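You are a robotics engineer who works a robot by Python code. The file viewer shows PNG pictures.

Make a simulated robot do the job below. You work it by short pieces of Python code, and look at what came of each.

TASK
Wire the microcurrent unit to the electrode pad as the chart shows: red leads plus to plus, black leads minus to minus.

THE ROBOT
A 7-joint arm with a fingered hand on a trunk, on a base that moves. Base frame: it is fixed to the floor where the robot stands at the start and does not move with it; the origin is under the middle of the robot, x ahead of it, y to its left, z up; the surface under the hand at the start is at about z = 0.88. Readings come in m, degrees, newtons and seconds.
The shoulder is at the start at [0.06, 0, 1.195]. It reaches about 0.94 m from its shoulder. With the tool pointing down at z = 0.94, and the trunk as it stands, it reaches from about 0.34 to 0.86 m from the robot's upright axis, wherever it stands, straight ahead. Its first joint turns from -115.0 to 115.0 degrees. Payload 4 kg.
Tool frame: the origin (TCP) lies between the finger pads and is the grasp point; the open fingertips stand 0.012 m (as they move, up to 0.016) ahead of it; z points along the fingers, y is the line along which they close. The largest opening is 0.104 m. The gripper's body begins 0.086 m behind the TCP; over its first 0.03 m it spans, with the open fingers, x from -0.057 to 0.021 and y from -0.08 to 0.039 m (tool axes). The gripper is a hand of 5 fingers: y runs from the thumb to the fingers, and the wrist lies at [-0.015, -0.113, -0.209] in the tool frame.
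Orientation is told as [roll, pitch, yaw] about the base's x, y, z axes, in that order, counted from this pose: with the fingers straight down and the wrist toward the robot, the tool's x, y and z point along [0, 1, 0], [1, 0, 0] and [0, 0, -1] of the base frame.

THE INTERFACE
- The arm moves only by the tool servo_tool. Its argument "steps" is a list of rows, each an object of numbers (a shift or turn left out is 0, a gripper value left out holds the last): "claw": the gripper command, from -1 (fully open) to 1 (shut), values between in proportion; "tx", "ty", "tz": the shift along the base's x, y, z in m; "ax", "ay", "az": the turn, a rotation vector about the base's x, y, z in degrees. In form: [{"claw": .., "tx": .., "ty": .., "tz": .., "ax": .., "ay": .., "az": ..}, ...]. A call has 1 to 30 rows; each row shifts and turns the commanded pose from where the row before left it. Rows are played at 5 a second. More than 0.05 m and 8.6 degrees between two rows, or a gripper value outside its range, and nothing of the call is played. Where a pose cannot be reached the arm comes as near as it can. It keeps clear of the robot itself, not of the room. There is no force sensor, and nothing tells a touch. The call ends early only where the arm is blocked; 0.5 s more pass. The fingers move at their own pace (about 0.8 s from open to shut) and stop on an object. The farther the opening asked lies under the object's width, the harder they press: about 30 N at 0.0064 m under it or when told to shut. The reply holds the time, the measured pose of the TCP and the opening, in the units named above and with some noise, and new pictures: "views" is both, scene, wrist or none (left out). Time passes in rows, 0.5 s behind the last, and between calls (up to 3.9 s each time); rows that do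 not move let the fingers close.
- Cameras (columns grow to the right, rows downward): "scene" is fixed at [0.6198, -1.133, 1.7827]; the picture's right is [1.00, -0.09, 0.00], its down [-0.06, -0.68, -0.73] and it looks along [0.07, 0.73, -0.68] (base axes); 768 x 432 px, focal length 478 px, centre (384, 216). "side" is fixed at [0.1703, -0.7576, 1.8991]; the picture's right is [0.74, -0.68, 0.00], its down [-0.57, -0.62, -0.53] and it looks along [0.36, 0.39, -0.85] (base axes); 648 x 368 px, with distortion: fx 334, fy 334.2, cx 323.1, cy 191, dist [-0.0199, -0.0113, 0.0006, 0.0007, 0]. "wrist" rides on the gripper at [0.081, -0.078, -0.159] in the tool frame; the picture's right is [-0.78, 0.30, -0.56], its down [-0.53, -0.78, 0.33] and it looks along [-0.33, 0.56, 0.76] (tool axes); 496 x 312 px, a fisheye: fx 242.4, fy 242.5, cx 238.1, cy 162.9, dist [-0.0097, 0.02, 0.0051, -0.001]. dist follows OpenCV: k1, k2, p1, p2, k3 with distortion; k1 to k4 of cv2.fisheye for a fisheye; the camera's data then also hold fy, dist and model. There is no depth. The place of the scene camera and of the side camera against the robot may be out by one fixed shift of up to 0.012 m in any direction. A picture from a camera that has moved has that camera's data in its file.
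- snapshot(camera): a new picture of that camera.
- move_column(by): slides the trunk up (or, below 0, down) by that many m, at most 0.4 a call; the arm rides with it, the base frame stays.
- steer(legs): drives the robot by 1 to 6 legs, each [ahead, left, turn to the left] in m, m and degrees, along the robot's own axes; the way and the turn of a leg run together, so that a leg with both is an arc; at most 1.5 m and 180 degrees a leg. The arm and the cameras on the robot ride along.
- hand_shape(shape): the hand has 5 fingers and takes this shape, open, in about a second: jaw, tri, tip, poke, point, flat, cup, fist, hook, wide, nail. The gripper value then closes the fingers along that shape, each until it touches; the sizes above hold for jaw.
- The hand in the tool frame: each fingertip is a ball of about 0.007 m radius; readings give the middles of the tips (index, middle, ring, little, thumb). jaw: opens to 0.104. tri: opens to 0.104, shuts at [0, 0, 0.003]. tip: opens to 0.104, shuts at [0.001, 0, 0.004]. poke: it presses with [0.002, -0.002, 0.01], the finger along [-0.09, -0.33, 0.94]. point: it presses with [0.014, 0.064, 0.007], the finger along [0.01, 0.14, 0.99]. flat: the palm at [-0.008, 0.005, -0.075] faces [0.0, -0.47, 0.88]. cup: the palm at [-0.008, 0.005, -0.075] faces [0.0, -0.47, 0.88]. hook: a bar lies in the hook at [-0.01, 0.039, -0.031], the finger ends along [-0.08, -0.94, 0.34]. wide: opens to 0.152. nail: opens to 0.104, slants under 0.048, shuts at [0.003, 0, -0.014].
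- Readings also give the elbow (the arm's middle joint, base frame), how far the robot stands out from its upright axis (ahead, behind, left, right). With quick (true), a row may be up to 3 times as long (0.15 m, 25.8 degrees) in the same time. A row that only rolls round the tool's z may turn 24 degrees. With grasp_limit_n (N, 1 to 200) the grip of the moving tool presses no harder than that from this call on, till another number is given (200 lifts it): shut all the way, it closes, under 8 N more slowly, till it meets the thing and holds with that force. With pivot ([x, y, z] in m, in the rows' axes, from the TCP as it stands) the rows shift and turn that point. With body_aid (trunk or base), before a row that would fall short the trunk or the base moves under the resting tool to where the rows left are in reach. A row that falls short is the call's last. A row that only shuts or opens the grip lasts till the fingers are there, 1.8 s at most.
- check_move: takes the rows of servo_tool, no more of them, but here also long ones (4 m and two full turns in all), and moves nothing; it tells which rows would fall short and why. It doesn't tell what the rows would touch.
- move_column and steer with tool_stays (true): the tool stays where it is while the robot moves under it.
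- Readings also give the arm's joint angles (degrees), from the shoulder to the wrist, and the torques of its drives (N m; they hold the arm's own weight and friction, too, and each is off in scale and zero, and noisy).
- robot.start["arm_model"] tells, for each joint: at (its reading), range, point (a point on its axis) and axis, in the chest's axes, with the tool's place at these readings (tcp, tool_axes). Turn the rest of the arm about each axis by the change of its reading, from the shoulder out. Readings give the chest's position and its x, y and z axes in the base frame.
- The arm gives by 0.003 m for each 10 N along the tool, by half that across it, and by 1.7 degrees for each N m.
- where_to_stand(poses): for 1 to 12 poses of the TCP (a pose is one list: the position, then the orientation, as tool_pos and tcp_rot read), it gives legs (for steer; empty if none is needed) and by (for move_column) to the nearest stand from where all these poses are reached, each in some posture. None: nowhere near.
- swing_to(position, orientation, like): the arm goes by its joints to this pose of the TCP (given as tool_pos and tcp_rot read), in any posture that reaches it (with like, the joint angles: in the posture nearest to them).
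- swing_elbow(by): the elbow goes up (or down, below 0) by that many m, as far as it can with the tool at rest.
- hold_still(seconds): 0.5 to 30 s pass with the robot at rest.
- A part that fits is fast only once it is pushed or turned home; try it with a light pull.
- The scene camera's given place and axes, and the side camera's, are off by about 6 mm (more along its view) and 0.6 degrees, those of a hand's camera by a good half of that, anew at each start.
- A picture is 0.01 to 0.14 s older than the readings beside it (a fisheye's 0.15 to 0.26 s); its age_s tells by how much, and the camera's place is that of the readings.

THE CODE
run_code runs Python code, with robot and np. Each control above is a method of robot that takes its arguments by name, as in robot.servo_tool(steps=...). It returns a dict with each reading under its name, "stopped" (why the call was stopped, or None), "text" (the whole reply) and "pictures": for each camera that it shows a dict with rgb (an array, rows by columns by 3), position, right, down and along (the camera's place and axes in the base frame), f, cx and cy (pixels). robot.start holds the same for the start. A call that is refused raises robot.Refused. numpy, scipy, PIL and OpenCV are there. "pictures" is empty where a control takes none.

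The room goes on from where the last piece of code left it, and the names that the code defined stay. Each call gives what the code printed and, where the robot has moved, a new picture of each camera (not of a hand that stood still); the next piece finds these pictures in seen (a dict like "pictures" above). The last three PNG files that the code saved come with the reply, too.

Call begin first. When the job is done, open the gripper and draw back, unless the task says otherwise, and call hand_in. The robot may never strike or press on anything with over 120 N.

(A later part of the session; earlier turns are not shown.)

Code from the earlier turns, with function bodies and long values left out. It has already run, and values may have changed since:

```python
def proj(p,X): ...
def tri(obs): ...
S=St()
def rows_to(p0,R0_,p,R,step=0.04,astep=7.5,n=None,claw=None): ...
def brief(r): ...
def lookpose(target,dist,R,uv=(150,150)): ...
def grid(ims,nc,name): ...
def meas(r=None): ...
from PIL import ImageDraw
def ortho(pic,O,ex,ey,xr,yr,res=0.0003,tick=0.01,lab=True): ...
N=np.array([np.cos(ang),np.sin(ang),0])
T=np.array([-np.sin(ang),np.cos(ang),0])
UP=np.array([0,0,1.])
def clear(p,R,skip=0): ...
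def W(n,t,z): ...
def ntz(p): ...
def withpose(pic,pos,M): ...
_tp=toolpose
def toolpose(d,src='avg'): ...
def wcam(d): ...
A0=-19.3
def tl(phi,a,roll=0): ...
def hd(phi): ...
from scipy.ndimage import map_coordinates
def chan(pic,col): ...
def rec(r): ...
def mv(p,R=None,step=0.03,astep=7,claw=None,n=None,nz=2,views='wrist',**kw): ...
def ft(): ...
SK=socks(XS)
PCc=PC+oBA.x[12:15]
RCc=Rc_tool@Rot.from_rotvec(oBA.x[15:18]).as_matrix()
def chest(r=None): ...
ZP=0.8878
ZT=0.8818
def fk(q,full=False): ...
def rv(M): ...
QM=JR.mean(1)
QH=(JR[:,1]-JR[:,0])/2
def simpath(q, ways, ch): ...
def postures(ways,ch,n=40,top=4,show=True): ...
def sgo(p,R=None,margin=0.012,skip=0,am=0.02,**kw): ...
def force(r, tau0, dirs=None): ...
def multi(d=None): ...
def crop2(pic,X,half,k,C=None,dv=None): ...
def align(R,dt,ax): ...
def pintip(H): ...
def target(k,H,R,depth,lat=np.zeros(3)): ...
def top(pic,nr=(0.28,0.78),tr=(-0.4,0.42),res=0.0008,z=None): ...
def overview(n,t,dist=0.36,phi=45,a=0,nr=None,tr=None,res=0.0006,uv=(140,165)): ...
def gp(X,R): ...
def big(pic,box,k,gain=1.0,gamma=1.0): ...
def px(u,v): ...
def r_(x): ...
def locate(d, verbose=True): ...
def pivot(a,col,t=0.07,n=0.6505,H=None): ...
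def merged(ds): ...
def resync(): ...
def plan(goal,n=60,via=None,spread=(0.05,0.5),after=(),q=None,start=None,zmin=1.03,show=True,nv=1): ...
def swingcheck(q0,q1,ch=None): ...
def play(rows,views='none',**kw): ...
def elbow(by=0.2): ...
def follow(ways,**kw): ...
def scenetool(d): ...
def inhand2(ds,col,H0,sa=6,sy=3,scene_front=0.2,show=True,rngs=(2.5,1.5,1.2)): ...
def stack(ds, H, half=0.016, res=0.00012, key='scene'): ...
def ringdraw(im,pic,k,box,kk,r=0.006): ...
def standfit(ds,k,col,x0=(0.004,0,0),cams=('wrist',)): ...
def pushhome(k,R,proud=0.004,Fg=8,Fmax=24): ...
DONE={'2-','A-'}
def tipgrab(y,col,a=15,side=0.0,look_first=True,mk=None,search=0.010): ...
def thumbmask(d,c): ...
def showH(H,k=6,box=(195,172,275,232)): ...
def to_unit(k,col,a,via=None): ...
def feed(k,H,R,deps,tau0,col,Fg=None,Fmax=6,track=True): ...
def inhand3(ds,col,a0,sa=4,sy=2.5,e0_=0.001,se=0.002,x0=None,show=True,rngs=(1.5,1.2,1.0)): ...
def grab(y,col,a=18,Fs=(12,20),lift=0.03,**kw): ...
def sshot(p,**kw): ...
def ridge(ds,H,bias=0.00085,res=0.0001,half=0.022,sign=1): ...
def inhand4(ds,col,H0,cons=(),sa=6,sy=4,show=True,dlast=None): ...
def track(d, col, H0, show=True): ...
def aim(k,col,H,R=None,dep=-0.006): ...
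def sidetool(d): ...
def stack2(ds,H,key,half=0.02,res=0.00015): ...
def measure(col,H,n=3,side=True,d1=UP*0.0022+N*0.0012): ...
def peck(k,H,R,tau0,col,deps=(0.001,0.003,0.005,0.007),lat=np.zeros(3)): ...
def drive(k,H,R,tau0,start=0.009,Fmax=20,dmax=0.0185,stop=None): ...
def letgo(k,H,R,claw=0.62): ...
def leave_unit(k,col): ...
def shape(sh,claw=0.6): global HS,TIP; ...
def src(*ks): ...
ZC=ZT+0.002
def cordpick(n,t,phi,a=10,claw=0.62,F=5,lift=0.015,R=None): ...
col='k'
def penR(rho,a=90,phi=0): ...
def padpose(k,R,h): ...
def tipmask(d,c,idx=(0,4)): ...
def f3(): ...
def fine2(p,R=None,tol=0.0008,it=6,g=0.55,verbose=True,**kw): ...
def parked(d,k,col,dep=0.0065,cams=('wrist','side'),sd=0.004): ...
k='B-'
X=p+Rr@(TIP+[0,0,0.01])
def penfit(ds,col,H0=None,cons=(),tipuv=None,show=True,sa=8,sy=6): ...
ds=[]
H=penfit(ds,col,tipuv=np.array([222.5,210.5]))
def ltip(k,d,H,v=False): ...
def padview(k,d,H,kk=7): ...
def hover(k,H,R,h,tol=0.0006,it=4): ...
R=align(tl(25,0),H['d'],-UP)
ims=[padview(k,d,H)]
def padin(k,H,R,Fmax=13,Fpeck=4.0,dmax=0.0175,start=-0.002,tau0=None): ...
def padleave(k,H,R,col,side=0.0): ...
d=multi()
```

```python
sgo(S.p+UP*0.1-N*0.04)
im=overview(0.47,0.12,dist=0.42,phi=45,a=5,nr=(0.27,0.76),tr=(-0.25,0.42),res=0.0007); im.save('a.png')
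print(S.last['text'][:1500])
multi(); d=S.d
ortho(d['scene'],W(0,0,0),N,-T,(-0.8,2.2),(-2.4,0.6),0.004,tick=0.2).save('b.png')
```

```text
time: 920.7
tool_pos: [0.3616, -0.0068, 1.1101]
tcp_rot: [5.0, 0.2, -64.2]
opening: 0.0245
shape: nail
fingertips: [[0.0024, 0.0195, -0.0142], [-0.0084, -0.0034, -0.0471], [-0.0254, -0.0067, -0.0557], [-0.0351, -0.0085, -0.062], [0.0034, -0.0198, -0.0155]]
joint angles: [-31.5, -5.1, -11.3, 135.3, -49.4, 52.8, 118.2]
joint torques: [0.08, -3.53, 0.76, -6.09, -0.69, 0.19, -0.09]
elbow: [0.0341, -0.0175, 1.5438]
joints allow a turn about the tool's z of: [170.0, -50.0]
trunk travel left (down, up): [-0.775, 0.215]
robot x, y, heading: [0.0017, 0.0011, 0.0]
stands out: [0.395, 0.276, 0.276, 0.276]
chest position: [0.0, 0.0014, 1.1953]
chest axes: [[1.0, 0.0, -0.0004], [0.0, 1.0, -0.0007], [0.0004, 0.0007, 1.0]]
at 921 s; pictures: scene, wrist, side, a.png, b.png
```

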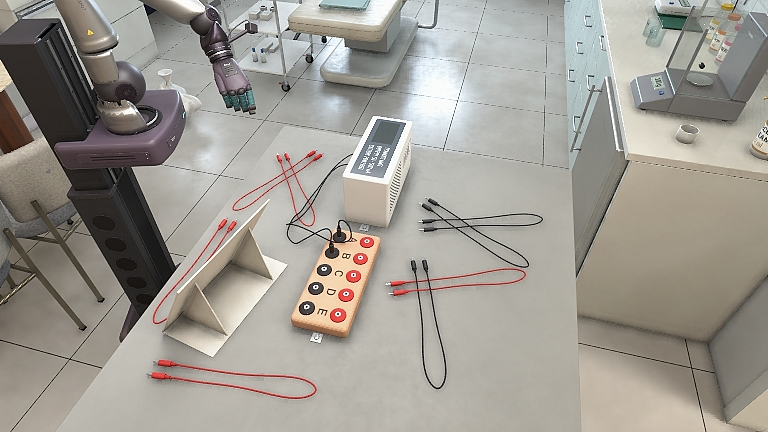

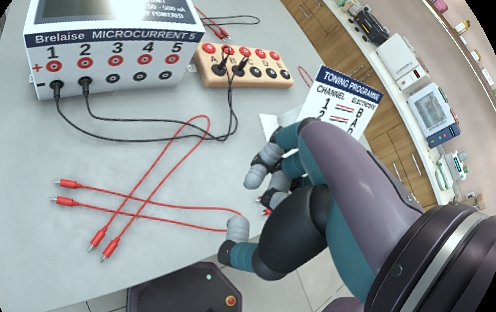

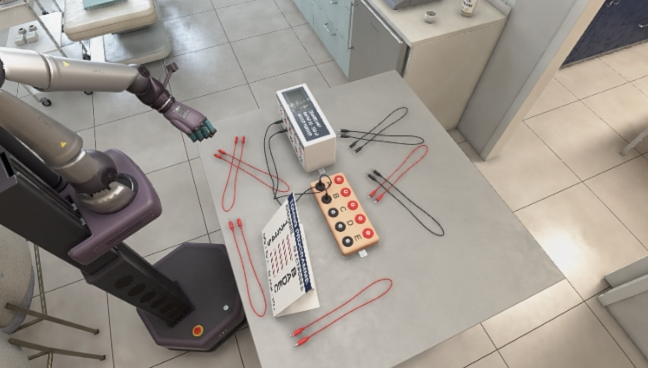

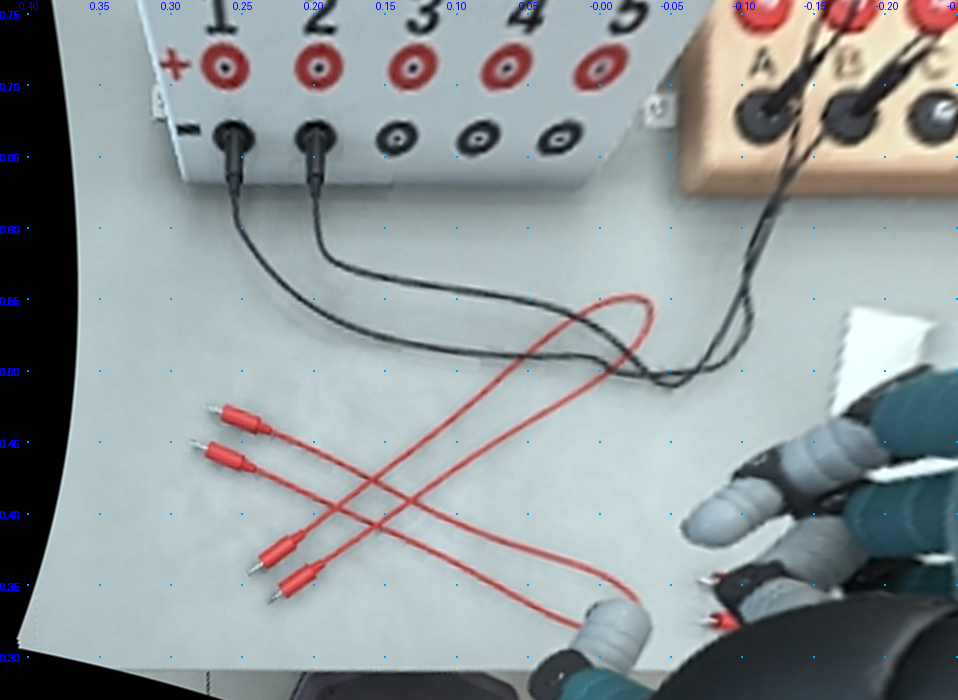

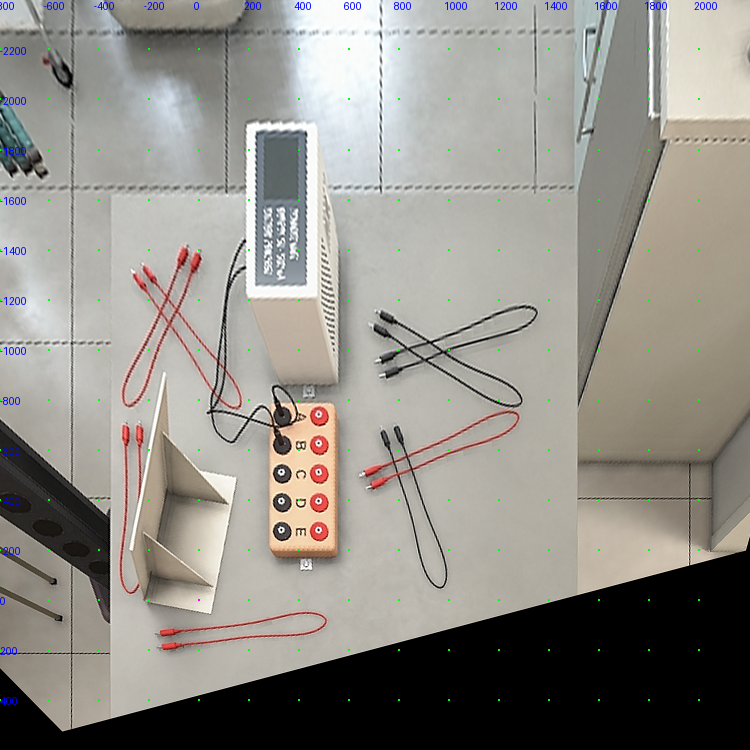

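```python
def base():
    x,y,h=S.last['robot x, y, heading']; c=ntz(np.array([x,y,0])); return c[0],c[1],h-A0
def goto(wps):
    n,t,h=base(); legs=[]
    for (n1,t1,h1) in wps:
        v=np.array([n1-n,t1-t]); a=np.radians(h)
        if np.linalg.norm(v)>0.002: legs.append([float(v[0]*np.cos(a)+v[1]*np.sin(a)),float(-v[0]*np.sin(a)+v[1]*np.cos(a)),0.0])
        if abs(h1-h)>0.7: legs.append([0.0,0.0,float(h1-h)]); h=h1
        n,t=n1,t1
    if legs:
        r=robot.steer(legs=legs); S.last=r; print('steer',r['stopped'],np.round(base(),3)); resync()
        if r['stopped']: raise RuntimeError(r['text'][:300])
print(base(),A0)
sgo(S.p+UP*0.08)
goto([(-0.05,0.02,19.3),(-0.05,0.80,-90)]); d=mv(S.p); brief(S.last)
```

```text
(np.float64(0.0012408957857069445), np.float64(0.0016000555143540318), 19.3) -19.3
steer None [ -0.047   0.793 -88.9  ]
t 932.2 pos [0.094 0.424 1.19 ] rot [4.9, 0.1, -172.7] open 0.0245 q [-31.7, -14.6, -9.9, 127.4, -43.3, 66.4, 105.6] stop None
at 932 s; pictures: scene, wrist, side
```

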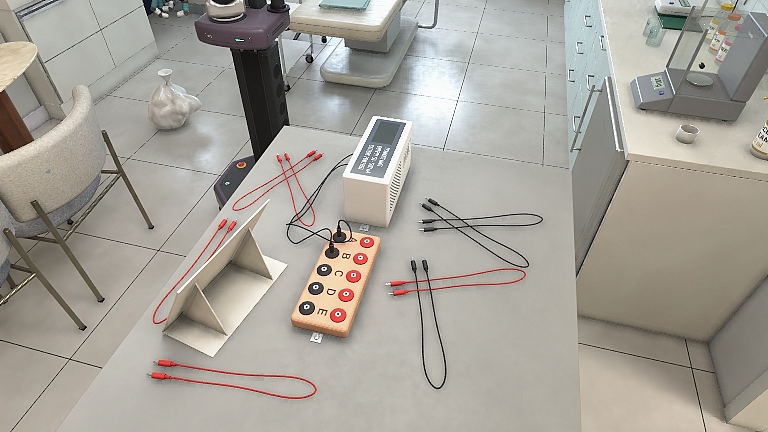

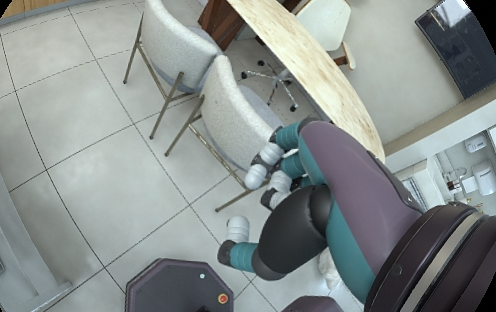

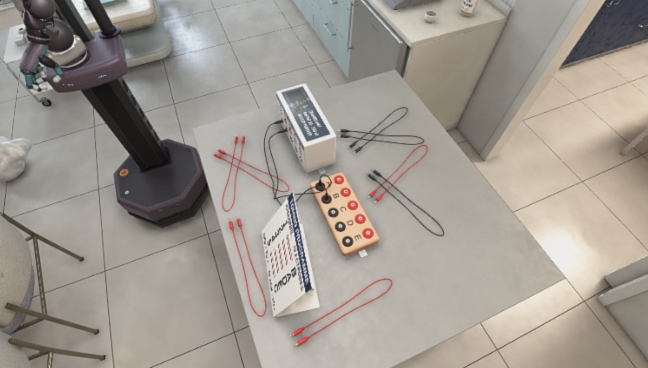

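```python
goto([(0.80,0.79,-90)]); goto([(0.80,0.71,-90)]); d=mv(S.p); brief(S.last)
R=tl(-30,5); p,_=lookpose(W(0.95,0.02,ZP),0.40,R,(140,165)); ways=plan((p,R),n=10,zmin=1.12); follow(ways); d=mv(S.p); multi()
p,Rr=toolpose(d); print([ (k_,(ntz(_tp(d,k_)[0]-p)*1e3).round(1)) for k_ in ('read','cam','fk')])
grid([top(wcam(d),(0.70,1.22),(-0.3,0.3),0.0008),top(d['scene'],(0.70,1.22),(-0.3,0.3),0.0008)],2,'a.png')
```

```text
steer None [  0.824   0.776 -91.1  ]
steer None [  0.804   0.712 -89.9  ]
t 940.4 pos [0.8675 0.0697 1.19  ] rot [4.9, 0.0, -173.4] open 0.0245 q [-31.7, -14.6, -9.9, 127.4, -43.3, 66.4, 105.6] stop None
  41 [-26.  25. -10. 103. -42.  30.  83.] margin 10 clear 0.264 err 0.0000 elbow 0.32 L 1.6
  40 [-33.  26. -18. 103. -36.  28.  78.] margin 11 clear 0.264 err 0.0001 elbow 0.31 L 2.1
  39 [-25.  25.  -8. 103. -44.  30.  84.] margin 10 clear 0.264 err 0.0000 elbow 0.32 L 2.0
t 943.6 pos [ 0.9025 -0.1709  1.0899] rot [4.9, 0.0, -139.6] open 0.0245 q [-25.6, 24.8, -8.8, 103.5, -43.8, 30.3, 84.8] stop None
[('read', array([ 0.2, -0.8, -0.9])), ('cam', array([ 0.6, -0.2,  0.1])), ('fk', array([-0.8,  1.1,  0.8]))]
at 944 s; pictures: scene, wrist, side, a.png
```

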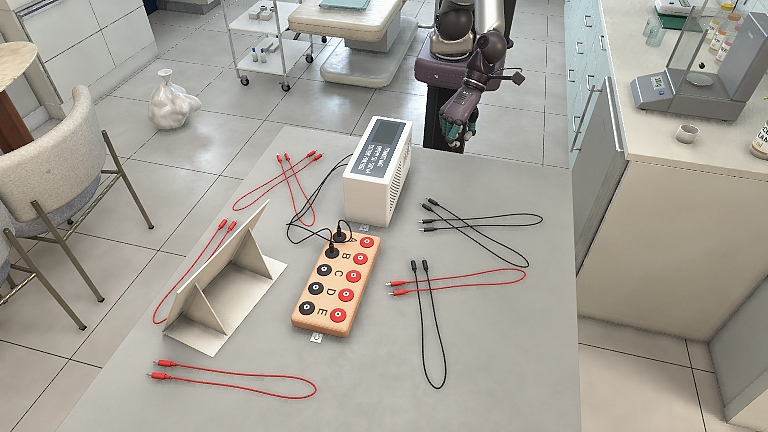

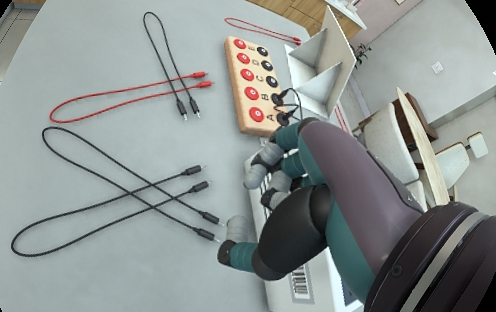

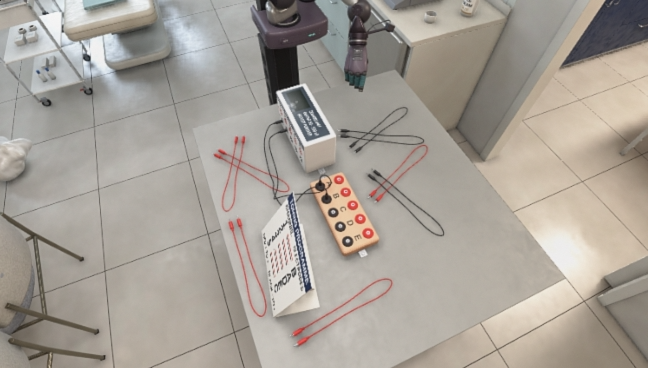

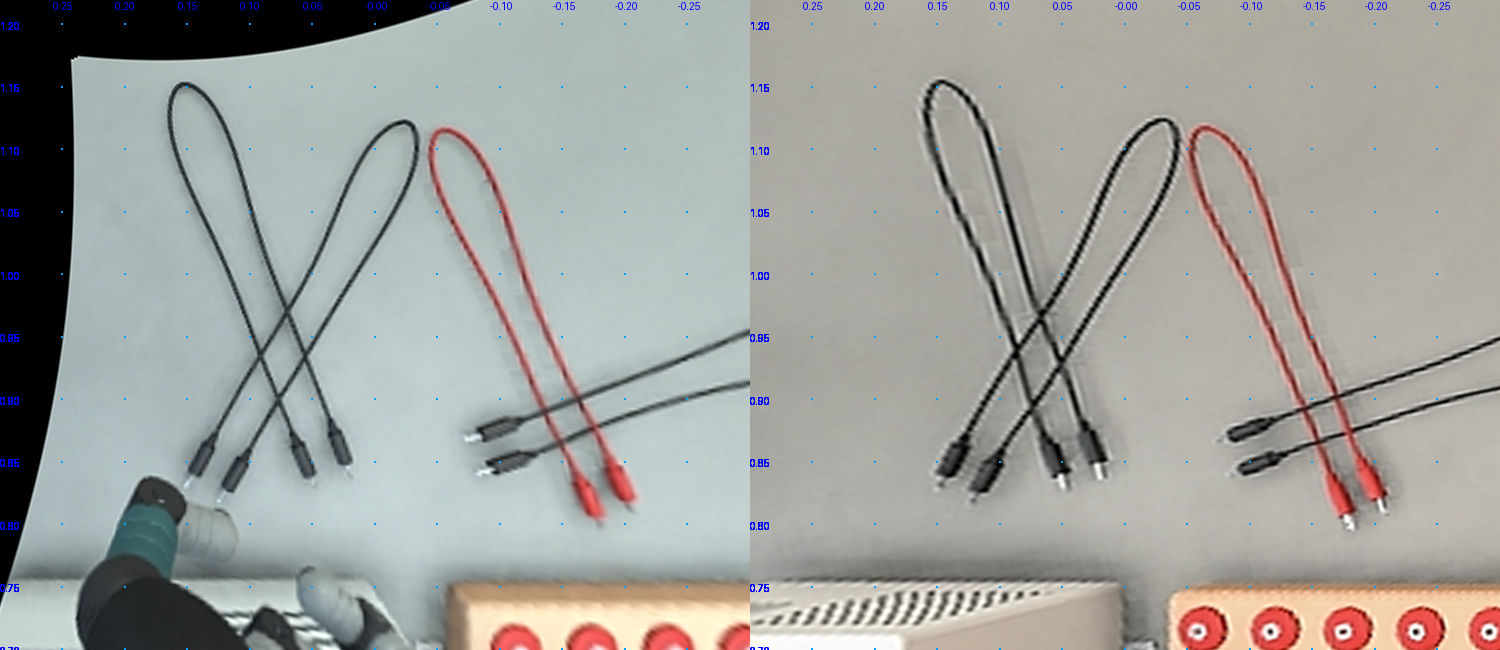

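```python
R=tl(-50,10); p,_=lookpose(W(0.935,0.07,ZT),0.23,R,(150,175)); print(ntz(p),clear(p,R)); sgo(p,R); d=mv(S.p); c=wcam(d)
grid([crop2(c,W(0.935,0.07,ZT),60,6),top(c,(0.84,1.17),(-0.06,0.2),0.00046,z=ZC)],2,'a.png')
```

```text
[0.8942 0.1344 0.9226] {'table': 0.046, 'unit': 0.076, 'pad': 0.189, 'chart': 0.436, 'chartback': 0.448}
at 947 s; pictures: scene, wrist, side, a.png
```

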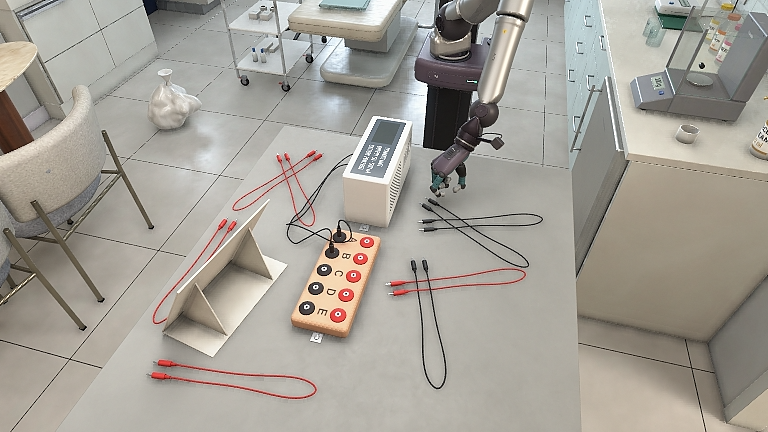

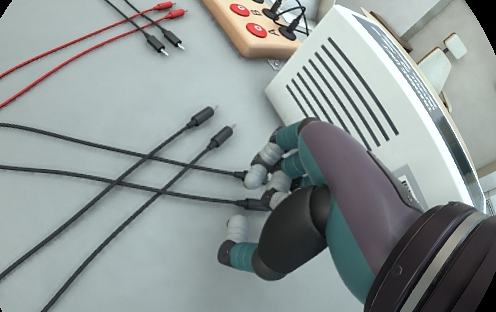

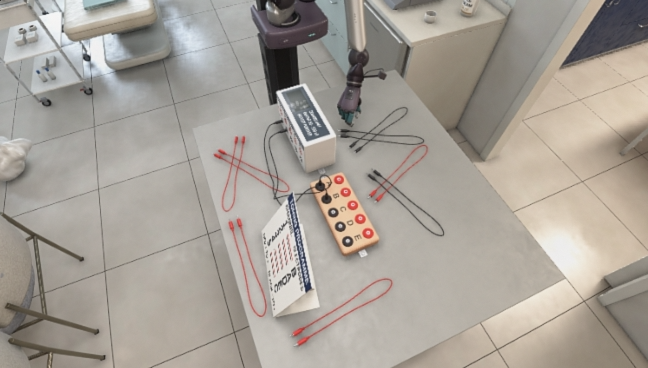

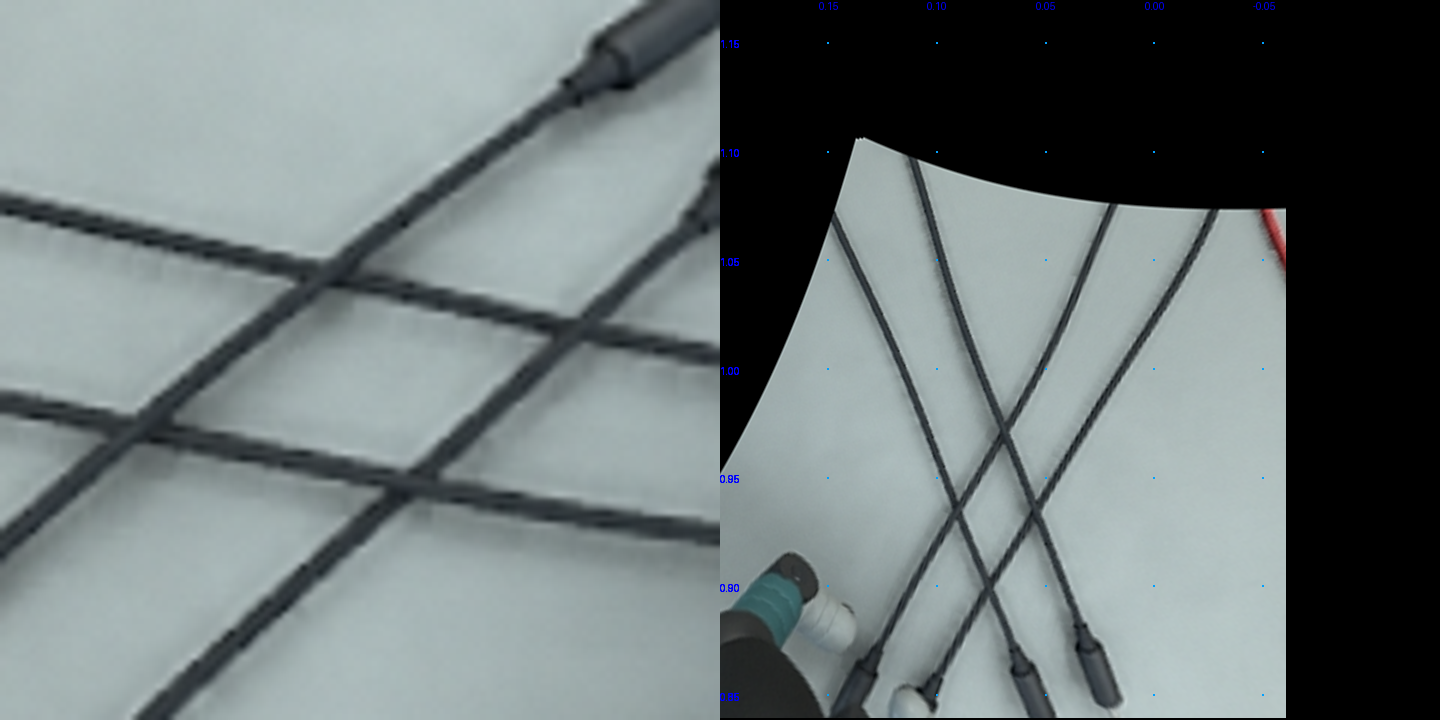

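```python
def findcord(pic,n,t,phi,col='k',search=0.012,dphi=30,L=0.012,z=None):
    z=ZC if z is None else z; img=chan(pic,col); best=None; ss=np.linspace(-L,L,13)
    for ph in np.arange(phi-dphi,phi+dphi+1,3):
        dv=hd(ph); l=np.cross(UP,dv); os_=np.arange(-search-0.006,search+0.0061,0.0004)
        X=W(n,t,z)+os_[:,None,None]*l+ss[None,:,None]*dv; uv=proj(pic,X.reshape(-1,3)); g=map_coordinates(img,uv.T[::-1],order=1).reshape(len(os_),-1).mean(1)
        g=np.convolve(g,np.ones(5)/5,'same'); sc=np.minimum(g[:-26],g[26:])-g[13:-13]; j=sc.argmax()
        if best is None or sc[j]>best[0]: best=(sc[j],W(n,t,z)+os_[13+j]*l,ph)
    c=ntz(best[1]); return np.array([c[0],c[1],best[2]]),round(float(best[0]))
def cordlook(n,t,phi,col='k',a=12,search=0.012):
    R=tl(phi,a); goal=gp(W(n,t,ZP+0.05)-hd(phi)*0.035,R); ways=plan(goal,n=10,after=[gp(W(n,t,ZP),R)],zmin=0.97,spread=(0.02,0.2),show=False); follow(ways); d=mv(S.p)
    y,sc=findcord(wcam(d),n,t,phi,col,search); print('cord',y.round(4),sc); im=top(wcam(d),(n-0.06,n+0.06),(t-0.06,t+0.06),0.0004,z=ZC); dr=ImageDraw.Draw(im); u,v=(t+0.06-y[1])/0.0004,(n+0.06-y[0])/0.0004; dr.ellipse([u-3,v-3,u+3,v+3],fill=(0,255,0)); S.im0=im
    return y,sc
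y,sc=cordlook(1.118,0.162,5)
if sc>40: d=cordpick(y[0],y[1],y[2],12); grid([S.im0]+S.ims,4,'a.png')
else: S.im0.save('a.png')
```

```text
t 949.9 pos [ 1.0757 -0.2076  0.9207] rot [11.8, 0.3, -104.3] open 0.0245 q [-52.8, 54.1, -31.4, 100.8, -54.4, -14.7, 98.2] stop None
cord [1.1178 0.1636 8.    ] 98
down z/F 1.6/-0.4 1.6/0.3 0.2/1.0 err [ 0.7 -1.7  0.2]
open 0.0000 idx [0.0034, 0.0041, -0.013] thb [0.0031, -0.0086, -0.0141]
open 0.0000 idx [0.0034, 0.0041, -0.013] thb [0.0025, -0.0083, -0.0136]
at 960 s; pictures: scene, wrist, side, a.png
```

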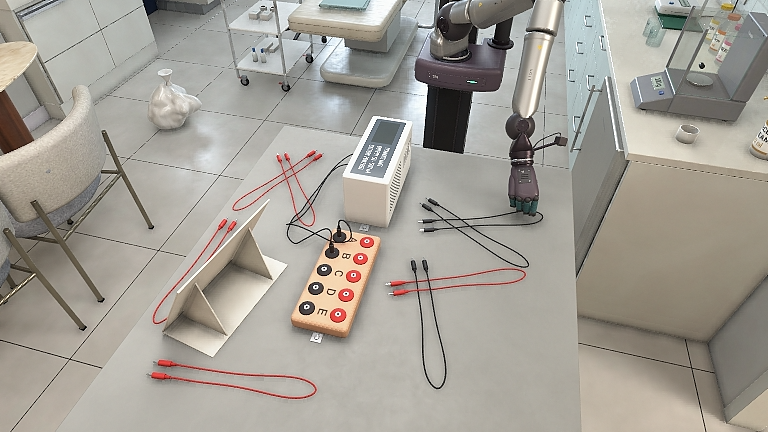

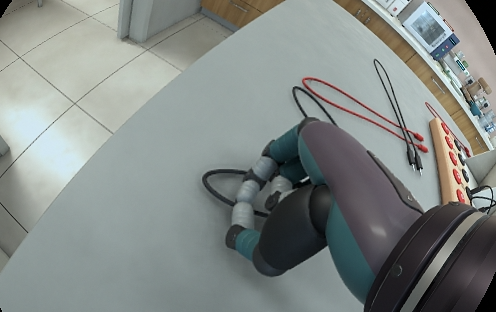

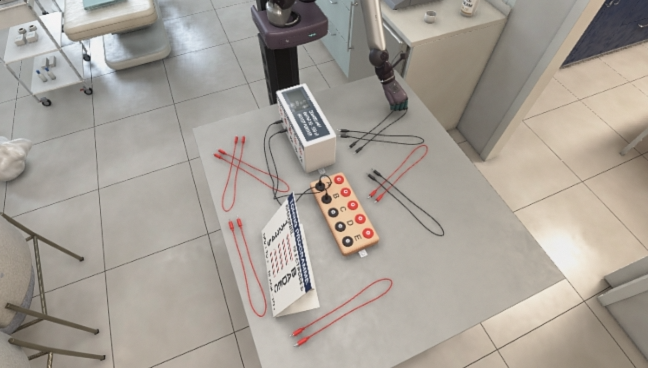

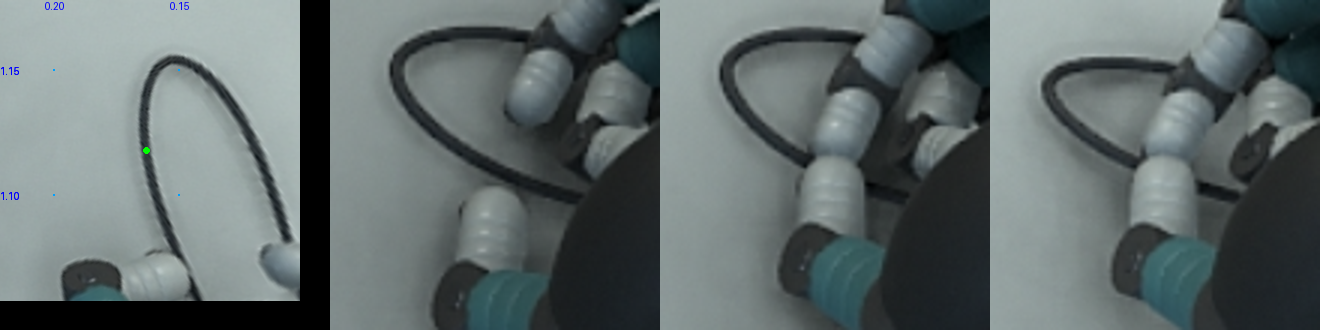

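```python
def column(by,stay=False):
    r=robot.move_column(by=float(by),tool_stays=True) if stay else robot.move_column(by=float(by)); S.last=r
    if r['stopped']: print(r['text'][:300]); resync(); raise RuntimeError('column')
    if not stay: S.p=S.p+UP*by
    pm,_=meas(r); print('column',r['chest position'],(ntz(pm-S.p)*1e3).round(1))
    if np.linalg.norm(pm-S.p)>0.008: resync()
R=S.R
sgo(*gp(W(1.06,0.14,1.0),R),step=0.025); sgo(*gp(W(0.95,0.10,1.08),R),step=0.025); column(0.2); sgo(*gp(W(0.93,0.2,1.38),R),step=0.025); d=mv(S.p); brief(S.last); print(ft())
```

```text
column [0.993, 0.406, 1.3942] [-0.3 -0.4 -2.8]
t 969.4 pos [ 0.9424 -0.1178  1.3646] rot [11.8, 0.2, -101.3] open 0.0 q [-53.6, 11.4, -49.6, 111.9, -138.8, -28.5, 152.3] stop None
open 0.0000 idx [0.0038, 0.0034, -0.0128] thb [0.003, -0.0088, -0.0136]
at 969 s; pictures: scene, wrist, side
```

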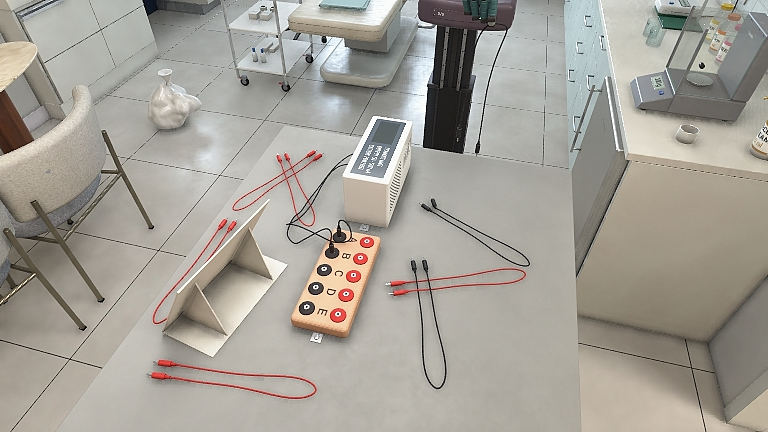

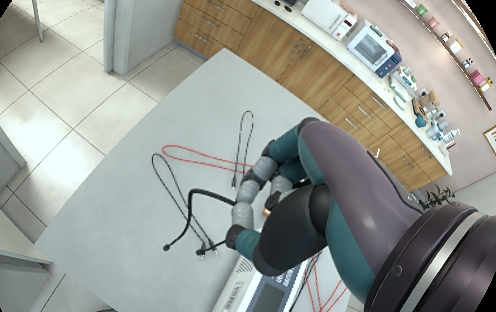

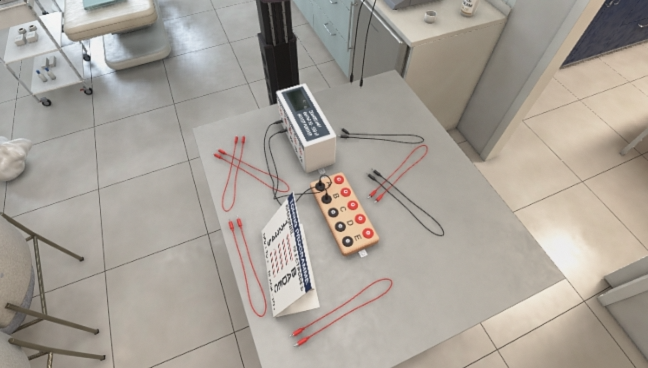

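```python
multi(); d=S.d
print(ntz(tri([(d['scene'],(478,150)),(d['side'],(361.5,85))])[0]) if isinstance(tri([(d['scene'],(478,150)),(d['side'],(361.5,85))]),tuple) else ntz(tri([(d['scene'],(478,150)),(d['side'],(361.5,85))])))
goto([(0.80,0.92,-90),(-0.08,0.92,0)]); print(ft()); goto([(-0.07,0.05,0)]); goto([(-0.005,0.03,0)]); d=mv(S.p); brief(S.last); print(ntz(S.p),ft())
```

```text
[0.9511 0.2062 1.0337]
steer None [-0.076  0.945 -1.2  ]
open 0.0000 idx [0.0044, 0.003, -0.0138] thb [0.003, -0.0088, -0.0136]
steer None [-0.082  0.081 -1.7  ]
steer None [-0.003  0.029  0.3  ]
t 988.9 pos [ 0.531  -0.0205  1.3638] rot [11.8, 0.2, -11.2] open 0.0 q [-53.7, 11.3, -49.6, 111.9, -139.0, -28.5, 152.5] stop None
[0.5079 0.1562 1.3638] open 0.0000 idx [0.0044, 0.003, -0.0138] thb [0.003, -0.0088, -0.0136]
at 989 s; pictures: scene, wrist, side
```

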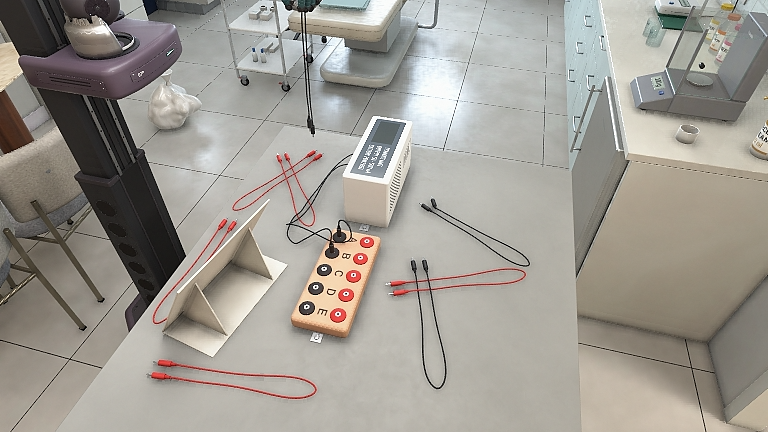

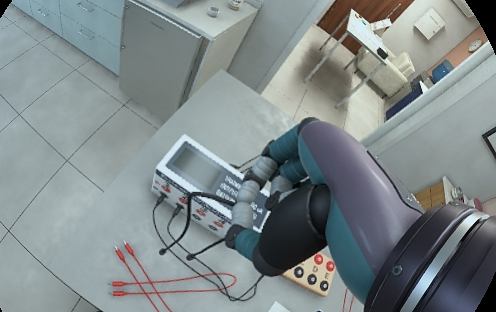

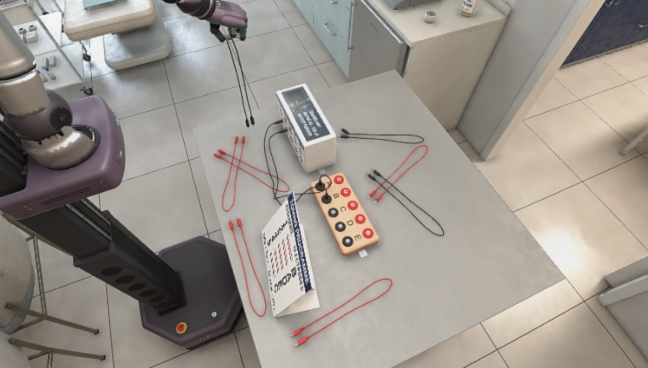

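```python
R=tl(55,12); goal=gp(W(0.505,0.29,1.39),R)
ways=plan(goal,n=20,zmin=1.36,spread=(0.02,0.2),after=[gp(W(0.505,0.29,1.45),R),gp(W(0.48,0.0,1.1),R)]); follow(ways,step=0.02,astep=5); column(-0.12); robot.hold_still(seconds=2); d=mv(S.p); multi()
X=W(0.505,0.29,0.97); grid([crop2(d['scene'],X,50,5),crop2(d['side'],X,50,5)],2,'a.png'); print(proj(d['scene'],X),proj(d['side'],X))
```

```text
-84 [-64. 105. -75. 126. -39. -61. 146.] margin 0 clear 0.276 err 0.2072 elbow -0.09 L 1.3
  -84 [-64. 105. -75. 126. -39. -61. 146.] margin 0 clear 0.276 err 0.1624 elbow -0.09 L 1.3
  -84 [-64. 105. -75. 126. -39. -61. 146.] margin 0 clear 0.276 err 0.1984 elbow -0.09 L 1.3
Traceback (most recent call last):
  File "code141", line 2, in <module>
    ways=plan(goal,n=20,zmin=1.36,spread=(0.02,0.2),after=[gp(W(0.505,0.29,1.45),R),gp(W(0.48,0.0,1.1),R)]); follow(ways,step=0.02,astep=5); column(-0.12); robot.hold_still(seconds=2); d=mv(S.p); multi()
                                                                                                             ~~~~~~^^^^^^^^^^^^^^^^^^^^^^^^
  File "code65", line 3, in follow
    for p_,R_ in ways[1:]: sgo(p_,R_,margin=0.003,**kw)
                           ~~~^^^^^^^^^^^^^^^^^^^^^^^^^
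  File "code28", line 13, in sgo
    if not t.startswith('every row'): raise RuntimeError(t.split('\n')[0]+' sim %s %.0f %.3f'%(q.round(),mg,we))
                                      ^^^^^^^^^^^^^^^^^^^^^^^^^^^^^^^^^^^^^^^^^^^^^^^^^^^^^^^^^^^^^^^^^^^^^^^^^^
RuntimeError: would fall short: row 9, 10, 11, 12, 13, 14 (row 9: joint 7 at its end (1 is at the shoulder); short by 0.01 m and 3.0 degrees; another posture of the arm reaches the last pose; with body_aid the robot looks for a place from which the rows are in reach) sim [ -85.   99. -124.  100.  -91.  -91.  172.] 0 0.207
at 990 s; pictures: scene, wrist, side
```

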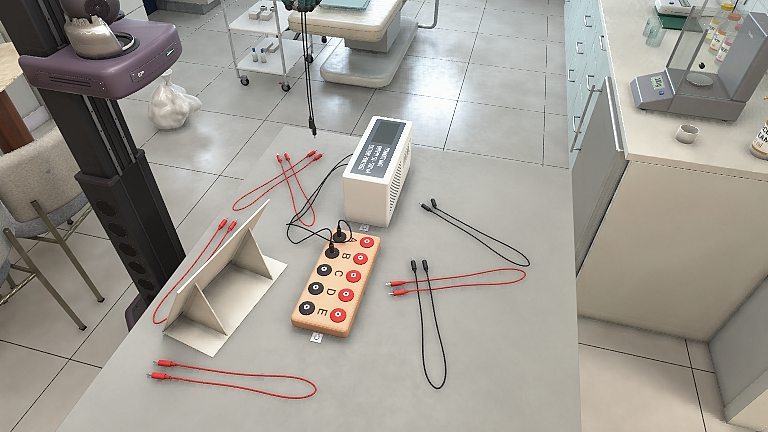

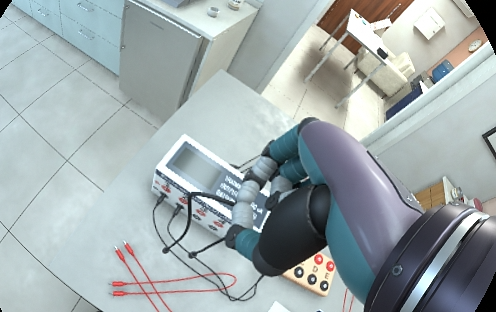

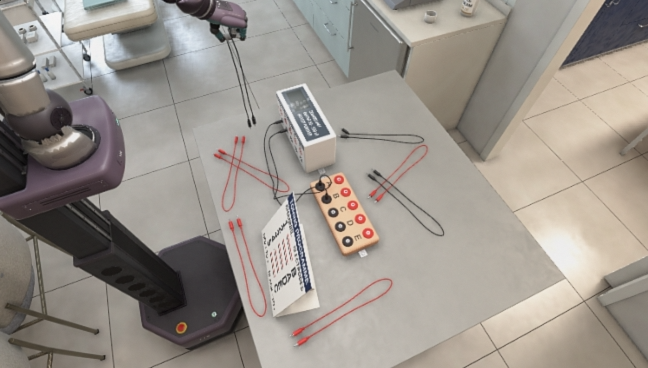

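```python
def wfk(q,ch=None):
    ch=ch or chest(); p,R=fk(q)[:2]; return ch[0]+ch[1]@p,ch[1]@R
q0=np.array(S.last['joint angles']); p_,R_=wfk(q0); print((p_-S.p).round(4),np.degrees(np.linalg.norm(rv(R_@S.R.T))))
def jways(q1,n=None):
    q0=np.array(S.last['joint angles']); n=n or int(np.abs(q1-q0).max()/6)+2
    return [wfk(q0+(q1-q0)*f) for f in np.arange(1,n+1)/n]
def jcheck(ways):
    P=np.array([ntz(w[0]) for w in ways]); c=min(min(clear(*w).values()) for w in ways); q,mg,cl,we=simpath(np.array(S.last['joint angles']),[(S.p,S.R)]+ways,chest())
    print('box',P.min(0).round(2),P.max(0).round(2),'clear %.3f'%c,'sim',q.round(),'mg %.0f cl %.3f err %.4f'%(mg,cl,we)); return c>0.01 and cl>0.02 and we<0.004
def jfollow(ways,goal,**kw):
    rows=[]; p0,R0=S.p,S.R
    for p,R in ways[:-1]+[goal]: rows+=rows_to(p0,R0,p,R,kw.get('step',0.03),kw.get('astep',7)); p0,R0=p,R
    if len(rows)<=30:
        t=robot.check_move(steps=rows)['text']
        if not t.startswith('every row'): raise RuntimeError(t[:300])
    play(rows); brief(S.last)
goal=gp(W(0.505,0.29,1.39),tl(55,12))
o=postures([goal],chest(),n=20,top=6)
for oo in o[:6]: print(oo[1].round()); jcheck(jways(oo[1]))
```

```text
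[0.0004 0.0012 0.0012] 0.10518576056088676
  50 [-76.  23. -45.  97. -22.  45.  88.] [-76.  23. -45.  97. -22.  45.  88.] margin 36 clear 9.000 err 0.0000 elbow 0.32
  50 [-29.  19.  15.  97. 131. -55. -73.] [-29.  19.  15.  97. 131. -55. -73.] margin 33 clear 9.000 err 0.0000 elbow 0.33
  50 [-65.  20. -30.  97. -31.  48.  95.] [-65.  20. -30.  97. -31.  48.  95.] margin 38 clear 9.000 err 0.0000 elbow 0.33
  50 [-13.  21.  35.  97. 124. -60. -69.] [-13.  21.  35.  97. 124. -60. -69.] margin 39 clear 9.000 err 0.0000 elbow 0.33
  48 [ 13.  46.  84.  97.  95. -87. -59.] [ 13.  46.  84.  97.  95. -87. -59.] margin 28 clear 9.000 err 0.0000 elbow 0.24
  44 [-88.  31. -64.  97.  -4.  43.  75.] [-88.  31. -64.  97.  -4.  43.  75.] margin 24 clear 9.000 err 0.0000 elbow 0.30
[-76.  23. -45.  97. -22.  45.  88.]
box [0.51 0.17 1.38] [0.61 0.29 1.45] clear 0.353 sim [ -75.  107. -139.  100.  -79. -103.  172.] mg 0 cl 0.338 err 0.1986
[-29.  19.  15.  97. 131. -55. -73.]
box [0.51 0.18 1.37] [0.64 0.36 1.6 ] clear 0.350 sim [-59.  19. -23.  97. 146. -49. -83.] mg 18 cl 0.508 err 0.0000
[-65.  20. -30.  97. -31.  48.  95.]
box [0.51 0.17 1.38] [0.61 0.29 1.45] clear 0.354 sim [ -76.  111. -140.  100.  -77. -105.  172.] mg 0 cl 0.327 err 0.1995
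[-13.  21.  35.  97. 124. -60. -69.]
box [0.51 0.18 1.37] [0.64 0.37 1.59] clear 0.350 sim [-58.  19. -21.  97. 145. -49. -82.] mg 19 cl 0.508 err 0.0000
[ 13.  46.  84.  97.  95. -87. -59.]
box [0.47 0.18 1.36] [0.62 0.47 1.53] clear 0.345 sim [-43.  18.  -3.  97. 138. -52. -77.] mg 25 cl 0.435 err 0.0000
[-88.  31. -64.  97.  -4.  43.  75.]
box [0.51 0.17 1.37] [0.61 0.29 1.45] clear 0.351 sim [ -77.  103. -135.  100.  -83.  -99.  172.] mg 0 cl 0.307 err 0.1905
at 990 s; pictures: none, as the robot has not moved
```

```python
q0=np.array(S.last['joint angles'])
for ph,a in ((98,12),(80,12),(65,12),(55,12),(55,0),(55,-15),(65,-15),(55,25)):
    R=tl(ph,a); ways=[(S.p,S.R),gp(W(0.505,0.2,1.27),S.R),gp(W(0.505,0.29,1.26),R),gp(W(0.50,0.24,1.1),R),gp(W(0.48,0.02,0.92),R)]
    print(ph,a,[ (simpath(q0,ways[:i],chest())[0].round()[4:],round(simpath(q0,ways[:i],chest())[3],3)) for i in (2,3,5)])
print(QM,QH)
```

```text
98 12 [(array([-101.,  -13.,  119.]), np.float64(0.0)), (array([-109.,  -10.,  141.]), np.float64(0.0)), (array([-164.,   25.,   89.]), np.float64(0.0))]
80 12 [(array([-101.,  -13.,  119.]), np.float64(0.0)), (array([-109.,  -21.,  172.]), np.float64(0.0)), (array([-164.,   49.,   68.]), np.float64(0.006))]
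65 12 [(array([-101.,  -13.,  119.]), np.float64(0.0)), (array([-75., -65., 172.]), np.float64(0.131)), (array([-11., -53., 139.]), np.float64(0.131))]
55 12 [(array([-101.,  -13.,  119.]), np.float64(0.0)), (array([-100.,  -35.,  172.]), np.float64(0.225)), (array([-20., -49., 169.]), np.float64(0.225))]
55 0 [(array([-101.,  -13.,  119.]), np.float64(0.0)), (array([-77., -94., 172.]), np.float64(0.237)), (array([-140.,   46.,  172.]), np.float64(0.239))]
55 -15 [(array([-101.,  -13.,  119.]), np.float64(0.0)), (array([ -88., -104.,  172.]), np.float64(0.145)), (array([-102.,   10.,  172.]), np.float64(0.253))]
65 -15 [(array([-101.,  -13.,  119.]), np.float64(0.0)), (array([ -74., -109.,  172.]), np.float64(0.12)), (array([-54., -26., 150.]), np.float64(0.183))]
55 25 [(array([-101.,  -13.,  119.]), np.float64(0.0)), (array([-52.,  14., 135.]), np.float64(0.0)), (array([  2., -53., 141.]), np.float64(0.0))]
[ 0.  68.5  0.  77.   0.   0.   0. ] [112.   86.5 147.   75.  164.  115.  172. ]
at 990 s; pictures: none, as the robot has not moved
```

```python
sgo(*gp(W(0.49,0.2,1.28),S.R),step=0.02); R=tl(55,28); sgo(*gp(W(0.495,0.29,1.27),R),step=0.02,astep=5); robot.hold_still(seconds=2); d=mv(S.p); multi(); brief(S.last)
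X=W(0.495,0.29,0.97); grid([crop2(d['scene'],X,50,5),crop2(d['side'],X,50,5)],2,'a.png'); print(proj(d['scene'],X),proj(d['side'],X))
```

```text
t 997.3 pos [0.5694 0.1121 1.2585] rot [27.8, 0.0, -54.4] open 0.0 q [-78.8, 34.5, -47.9, 115.5, -45.3, 9.4, 131.8] stop None
[[328.3729 128.6544]] [[243.1061 115.5351]]
at 997 s; pictures: scene, wrist, side, a.png
```

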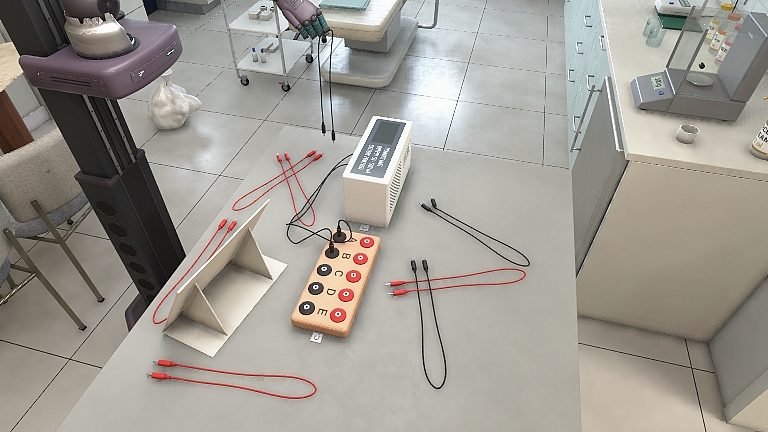

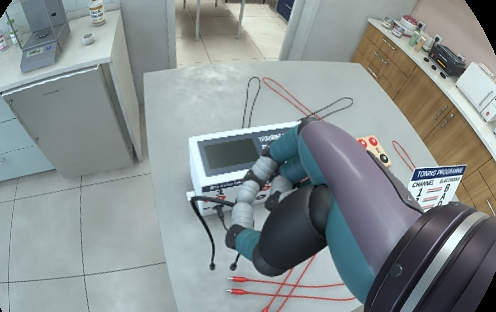

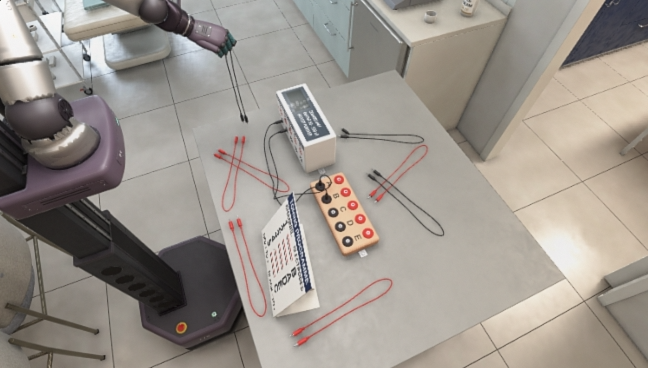

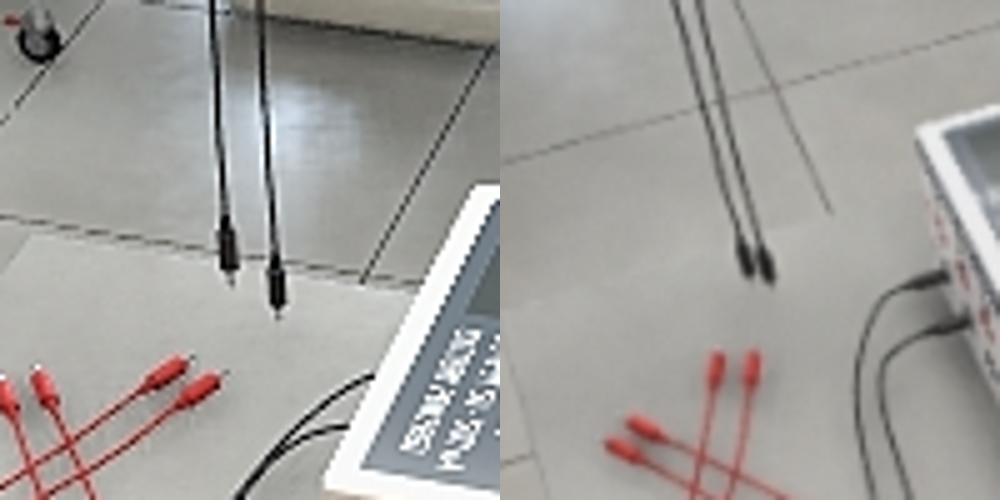

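```python
c=wcam(d)
def t3(obs):
    o=tri(obs); X=o[0] if isinstance(o,tuple) else o; return ntz(X).round(3),[np.linalg.norm(proj(p_,X)[0]-uv).round(1) for p_,uv in obs]
for sc_,wr in (((323.1,127.1),(233,267)),((332.9,136.1),(212,267))):
    for sd in ((241.5,117.1),(245.7,118.1)):
        print(t3([(d['scene'],sc_),(d['side'],sd),(c,wr)]))
```

```text
(array([0.486, 0.27 , 0.985]), [np.float64(0.4), np.float64(0.3), np.float64(0.0)])
(array([0.491, 0.267, 0.983]), [np.float64(2.1), np.float64(2.7), np.float64(2.8)])
(array([0.498, 0.307, 0.939]), [np.float64(2.2), np.float64(2.9), np.float64(2.6)])
(array([0.503, 0.304, 0.937]), [np.float64(0.5), np.float64(0.5), np.float64(0.2)])
at 997 s; pictures: none, as the robot has not moved
```

```python
R=tl(20,22); P0=W(0.555,0.362,1.25); dv=hd(68)
ways=[gp(P0+UP*0.02,R),gp(P0-dv*0.02-UP*0.02,R),gp(P0-dv*0.07-UP*0.07,R),gp(P0-dv*0.17-UP*0.17,R),gp(P0-dv*0.27-UP*0.29,R),gp(P0-dv*0.31-UP*0.33,R)]
q,mg,cl,we=simpath(np.array(S.last['joint angles']),[(S.p,S.R)]+ways,chest()); print(q.round(),mg,cl,we)
if we<0.002:
    for w in ways[:4]: sgo(*w,step=0.012,astep=5)
    d=mv(S.p); multi(); X=W(0.52,0.28,0.9); grid([crop2(d['scene'],X,50,5),top(wcam(d),(0.35,0.68),(0.1,0.42),0.00066)],2,'a.png'); brief(S.last)
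```

```text
[-73. 101. -39. 107. -12.  -9. 163.] 8.82325199378704 0.166 3.583426895157271e-05
t 1006.5 pos [0.5339 0.0268 1.0697] rot [21.8, -0.1, -88.9] open 0.0 q [-70.3, 65.8, -38.6, 106.1, -23.0, 19.0, 150.4] stop None
at 1007 s; pictures: scene, wrist, side, a.png
```

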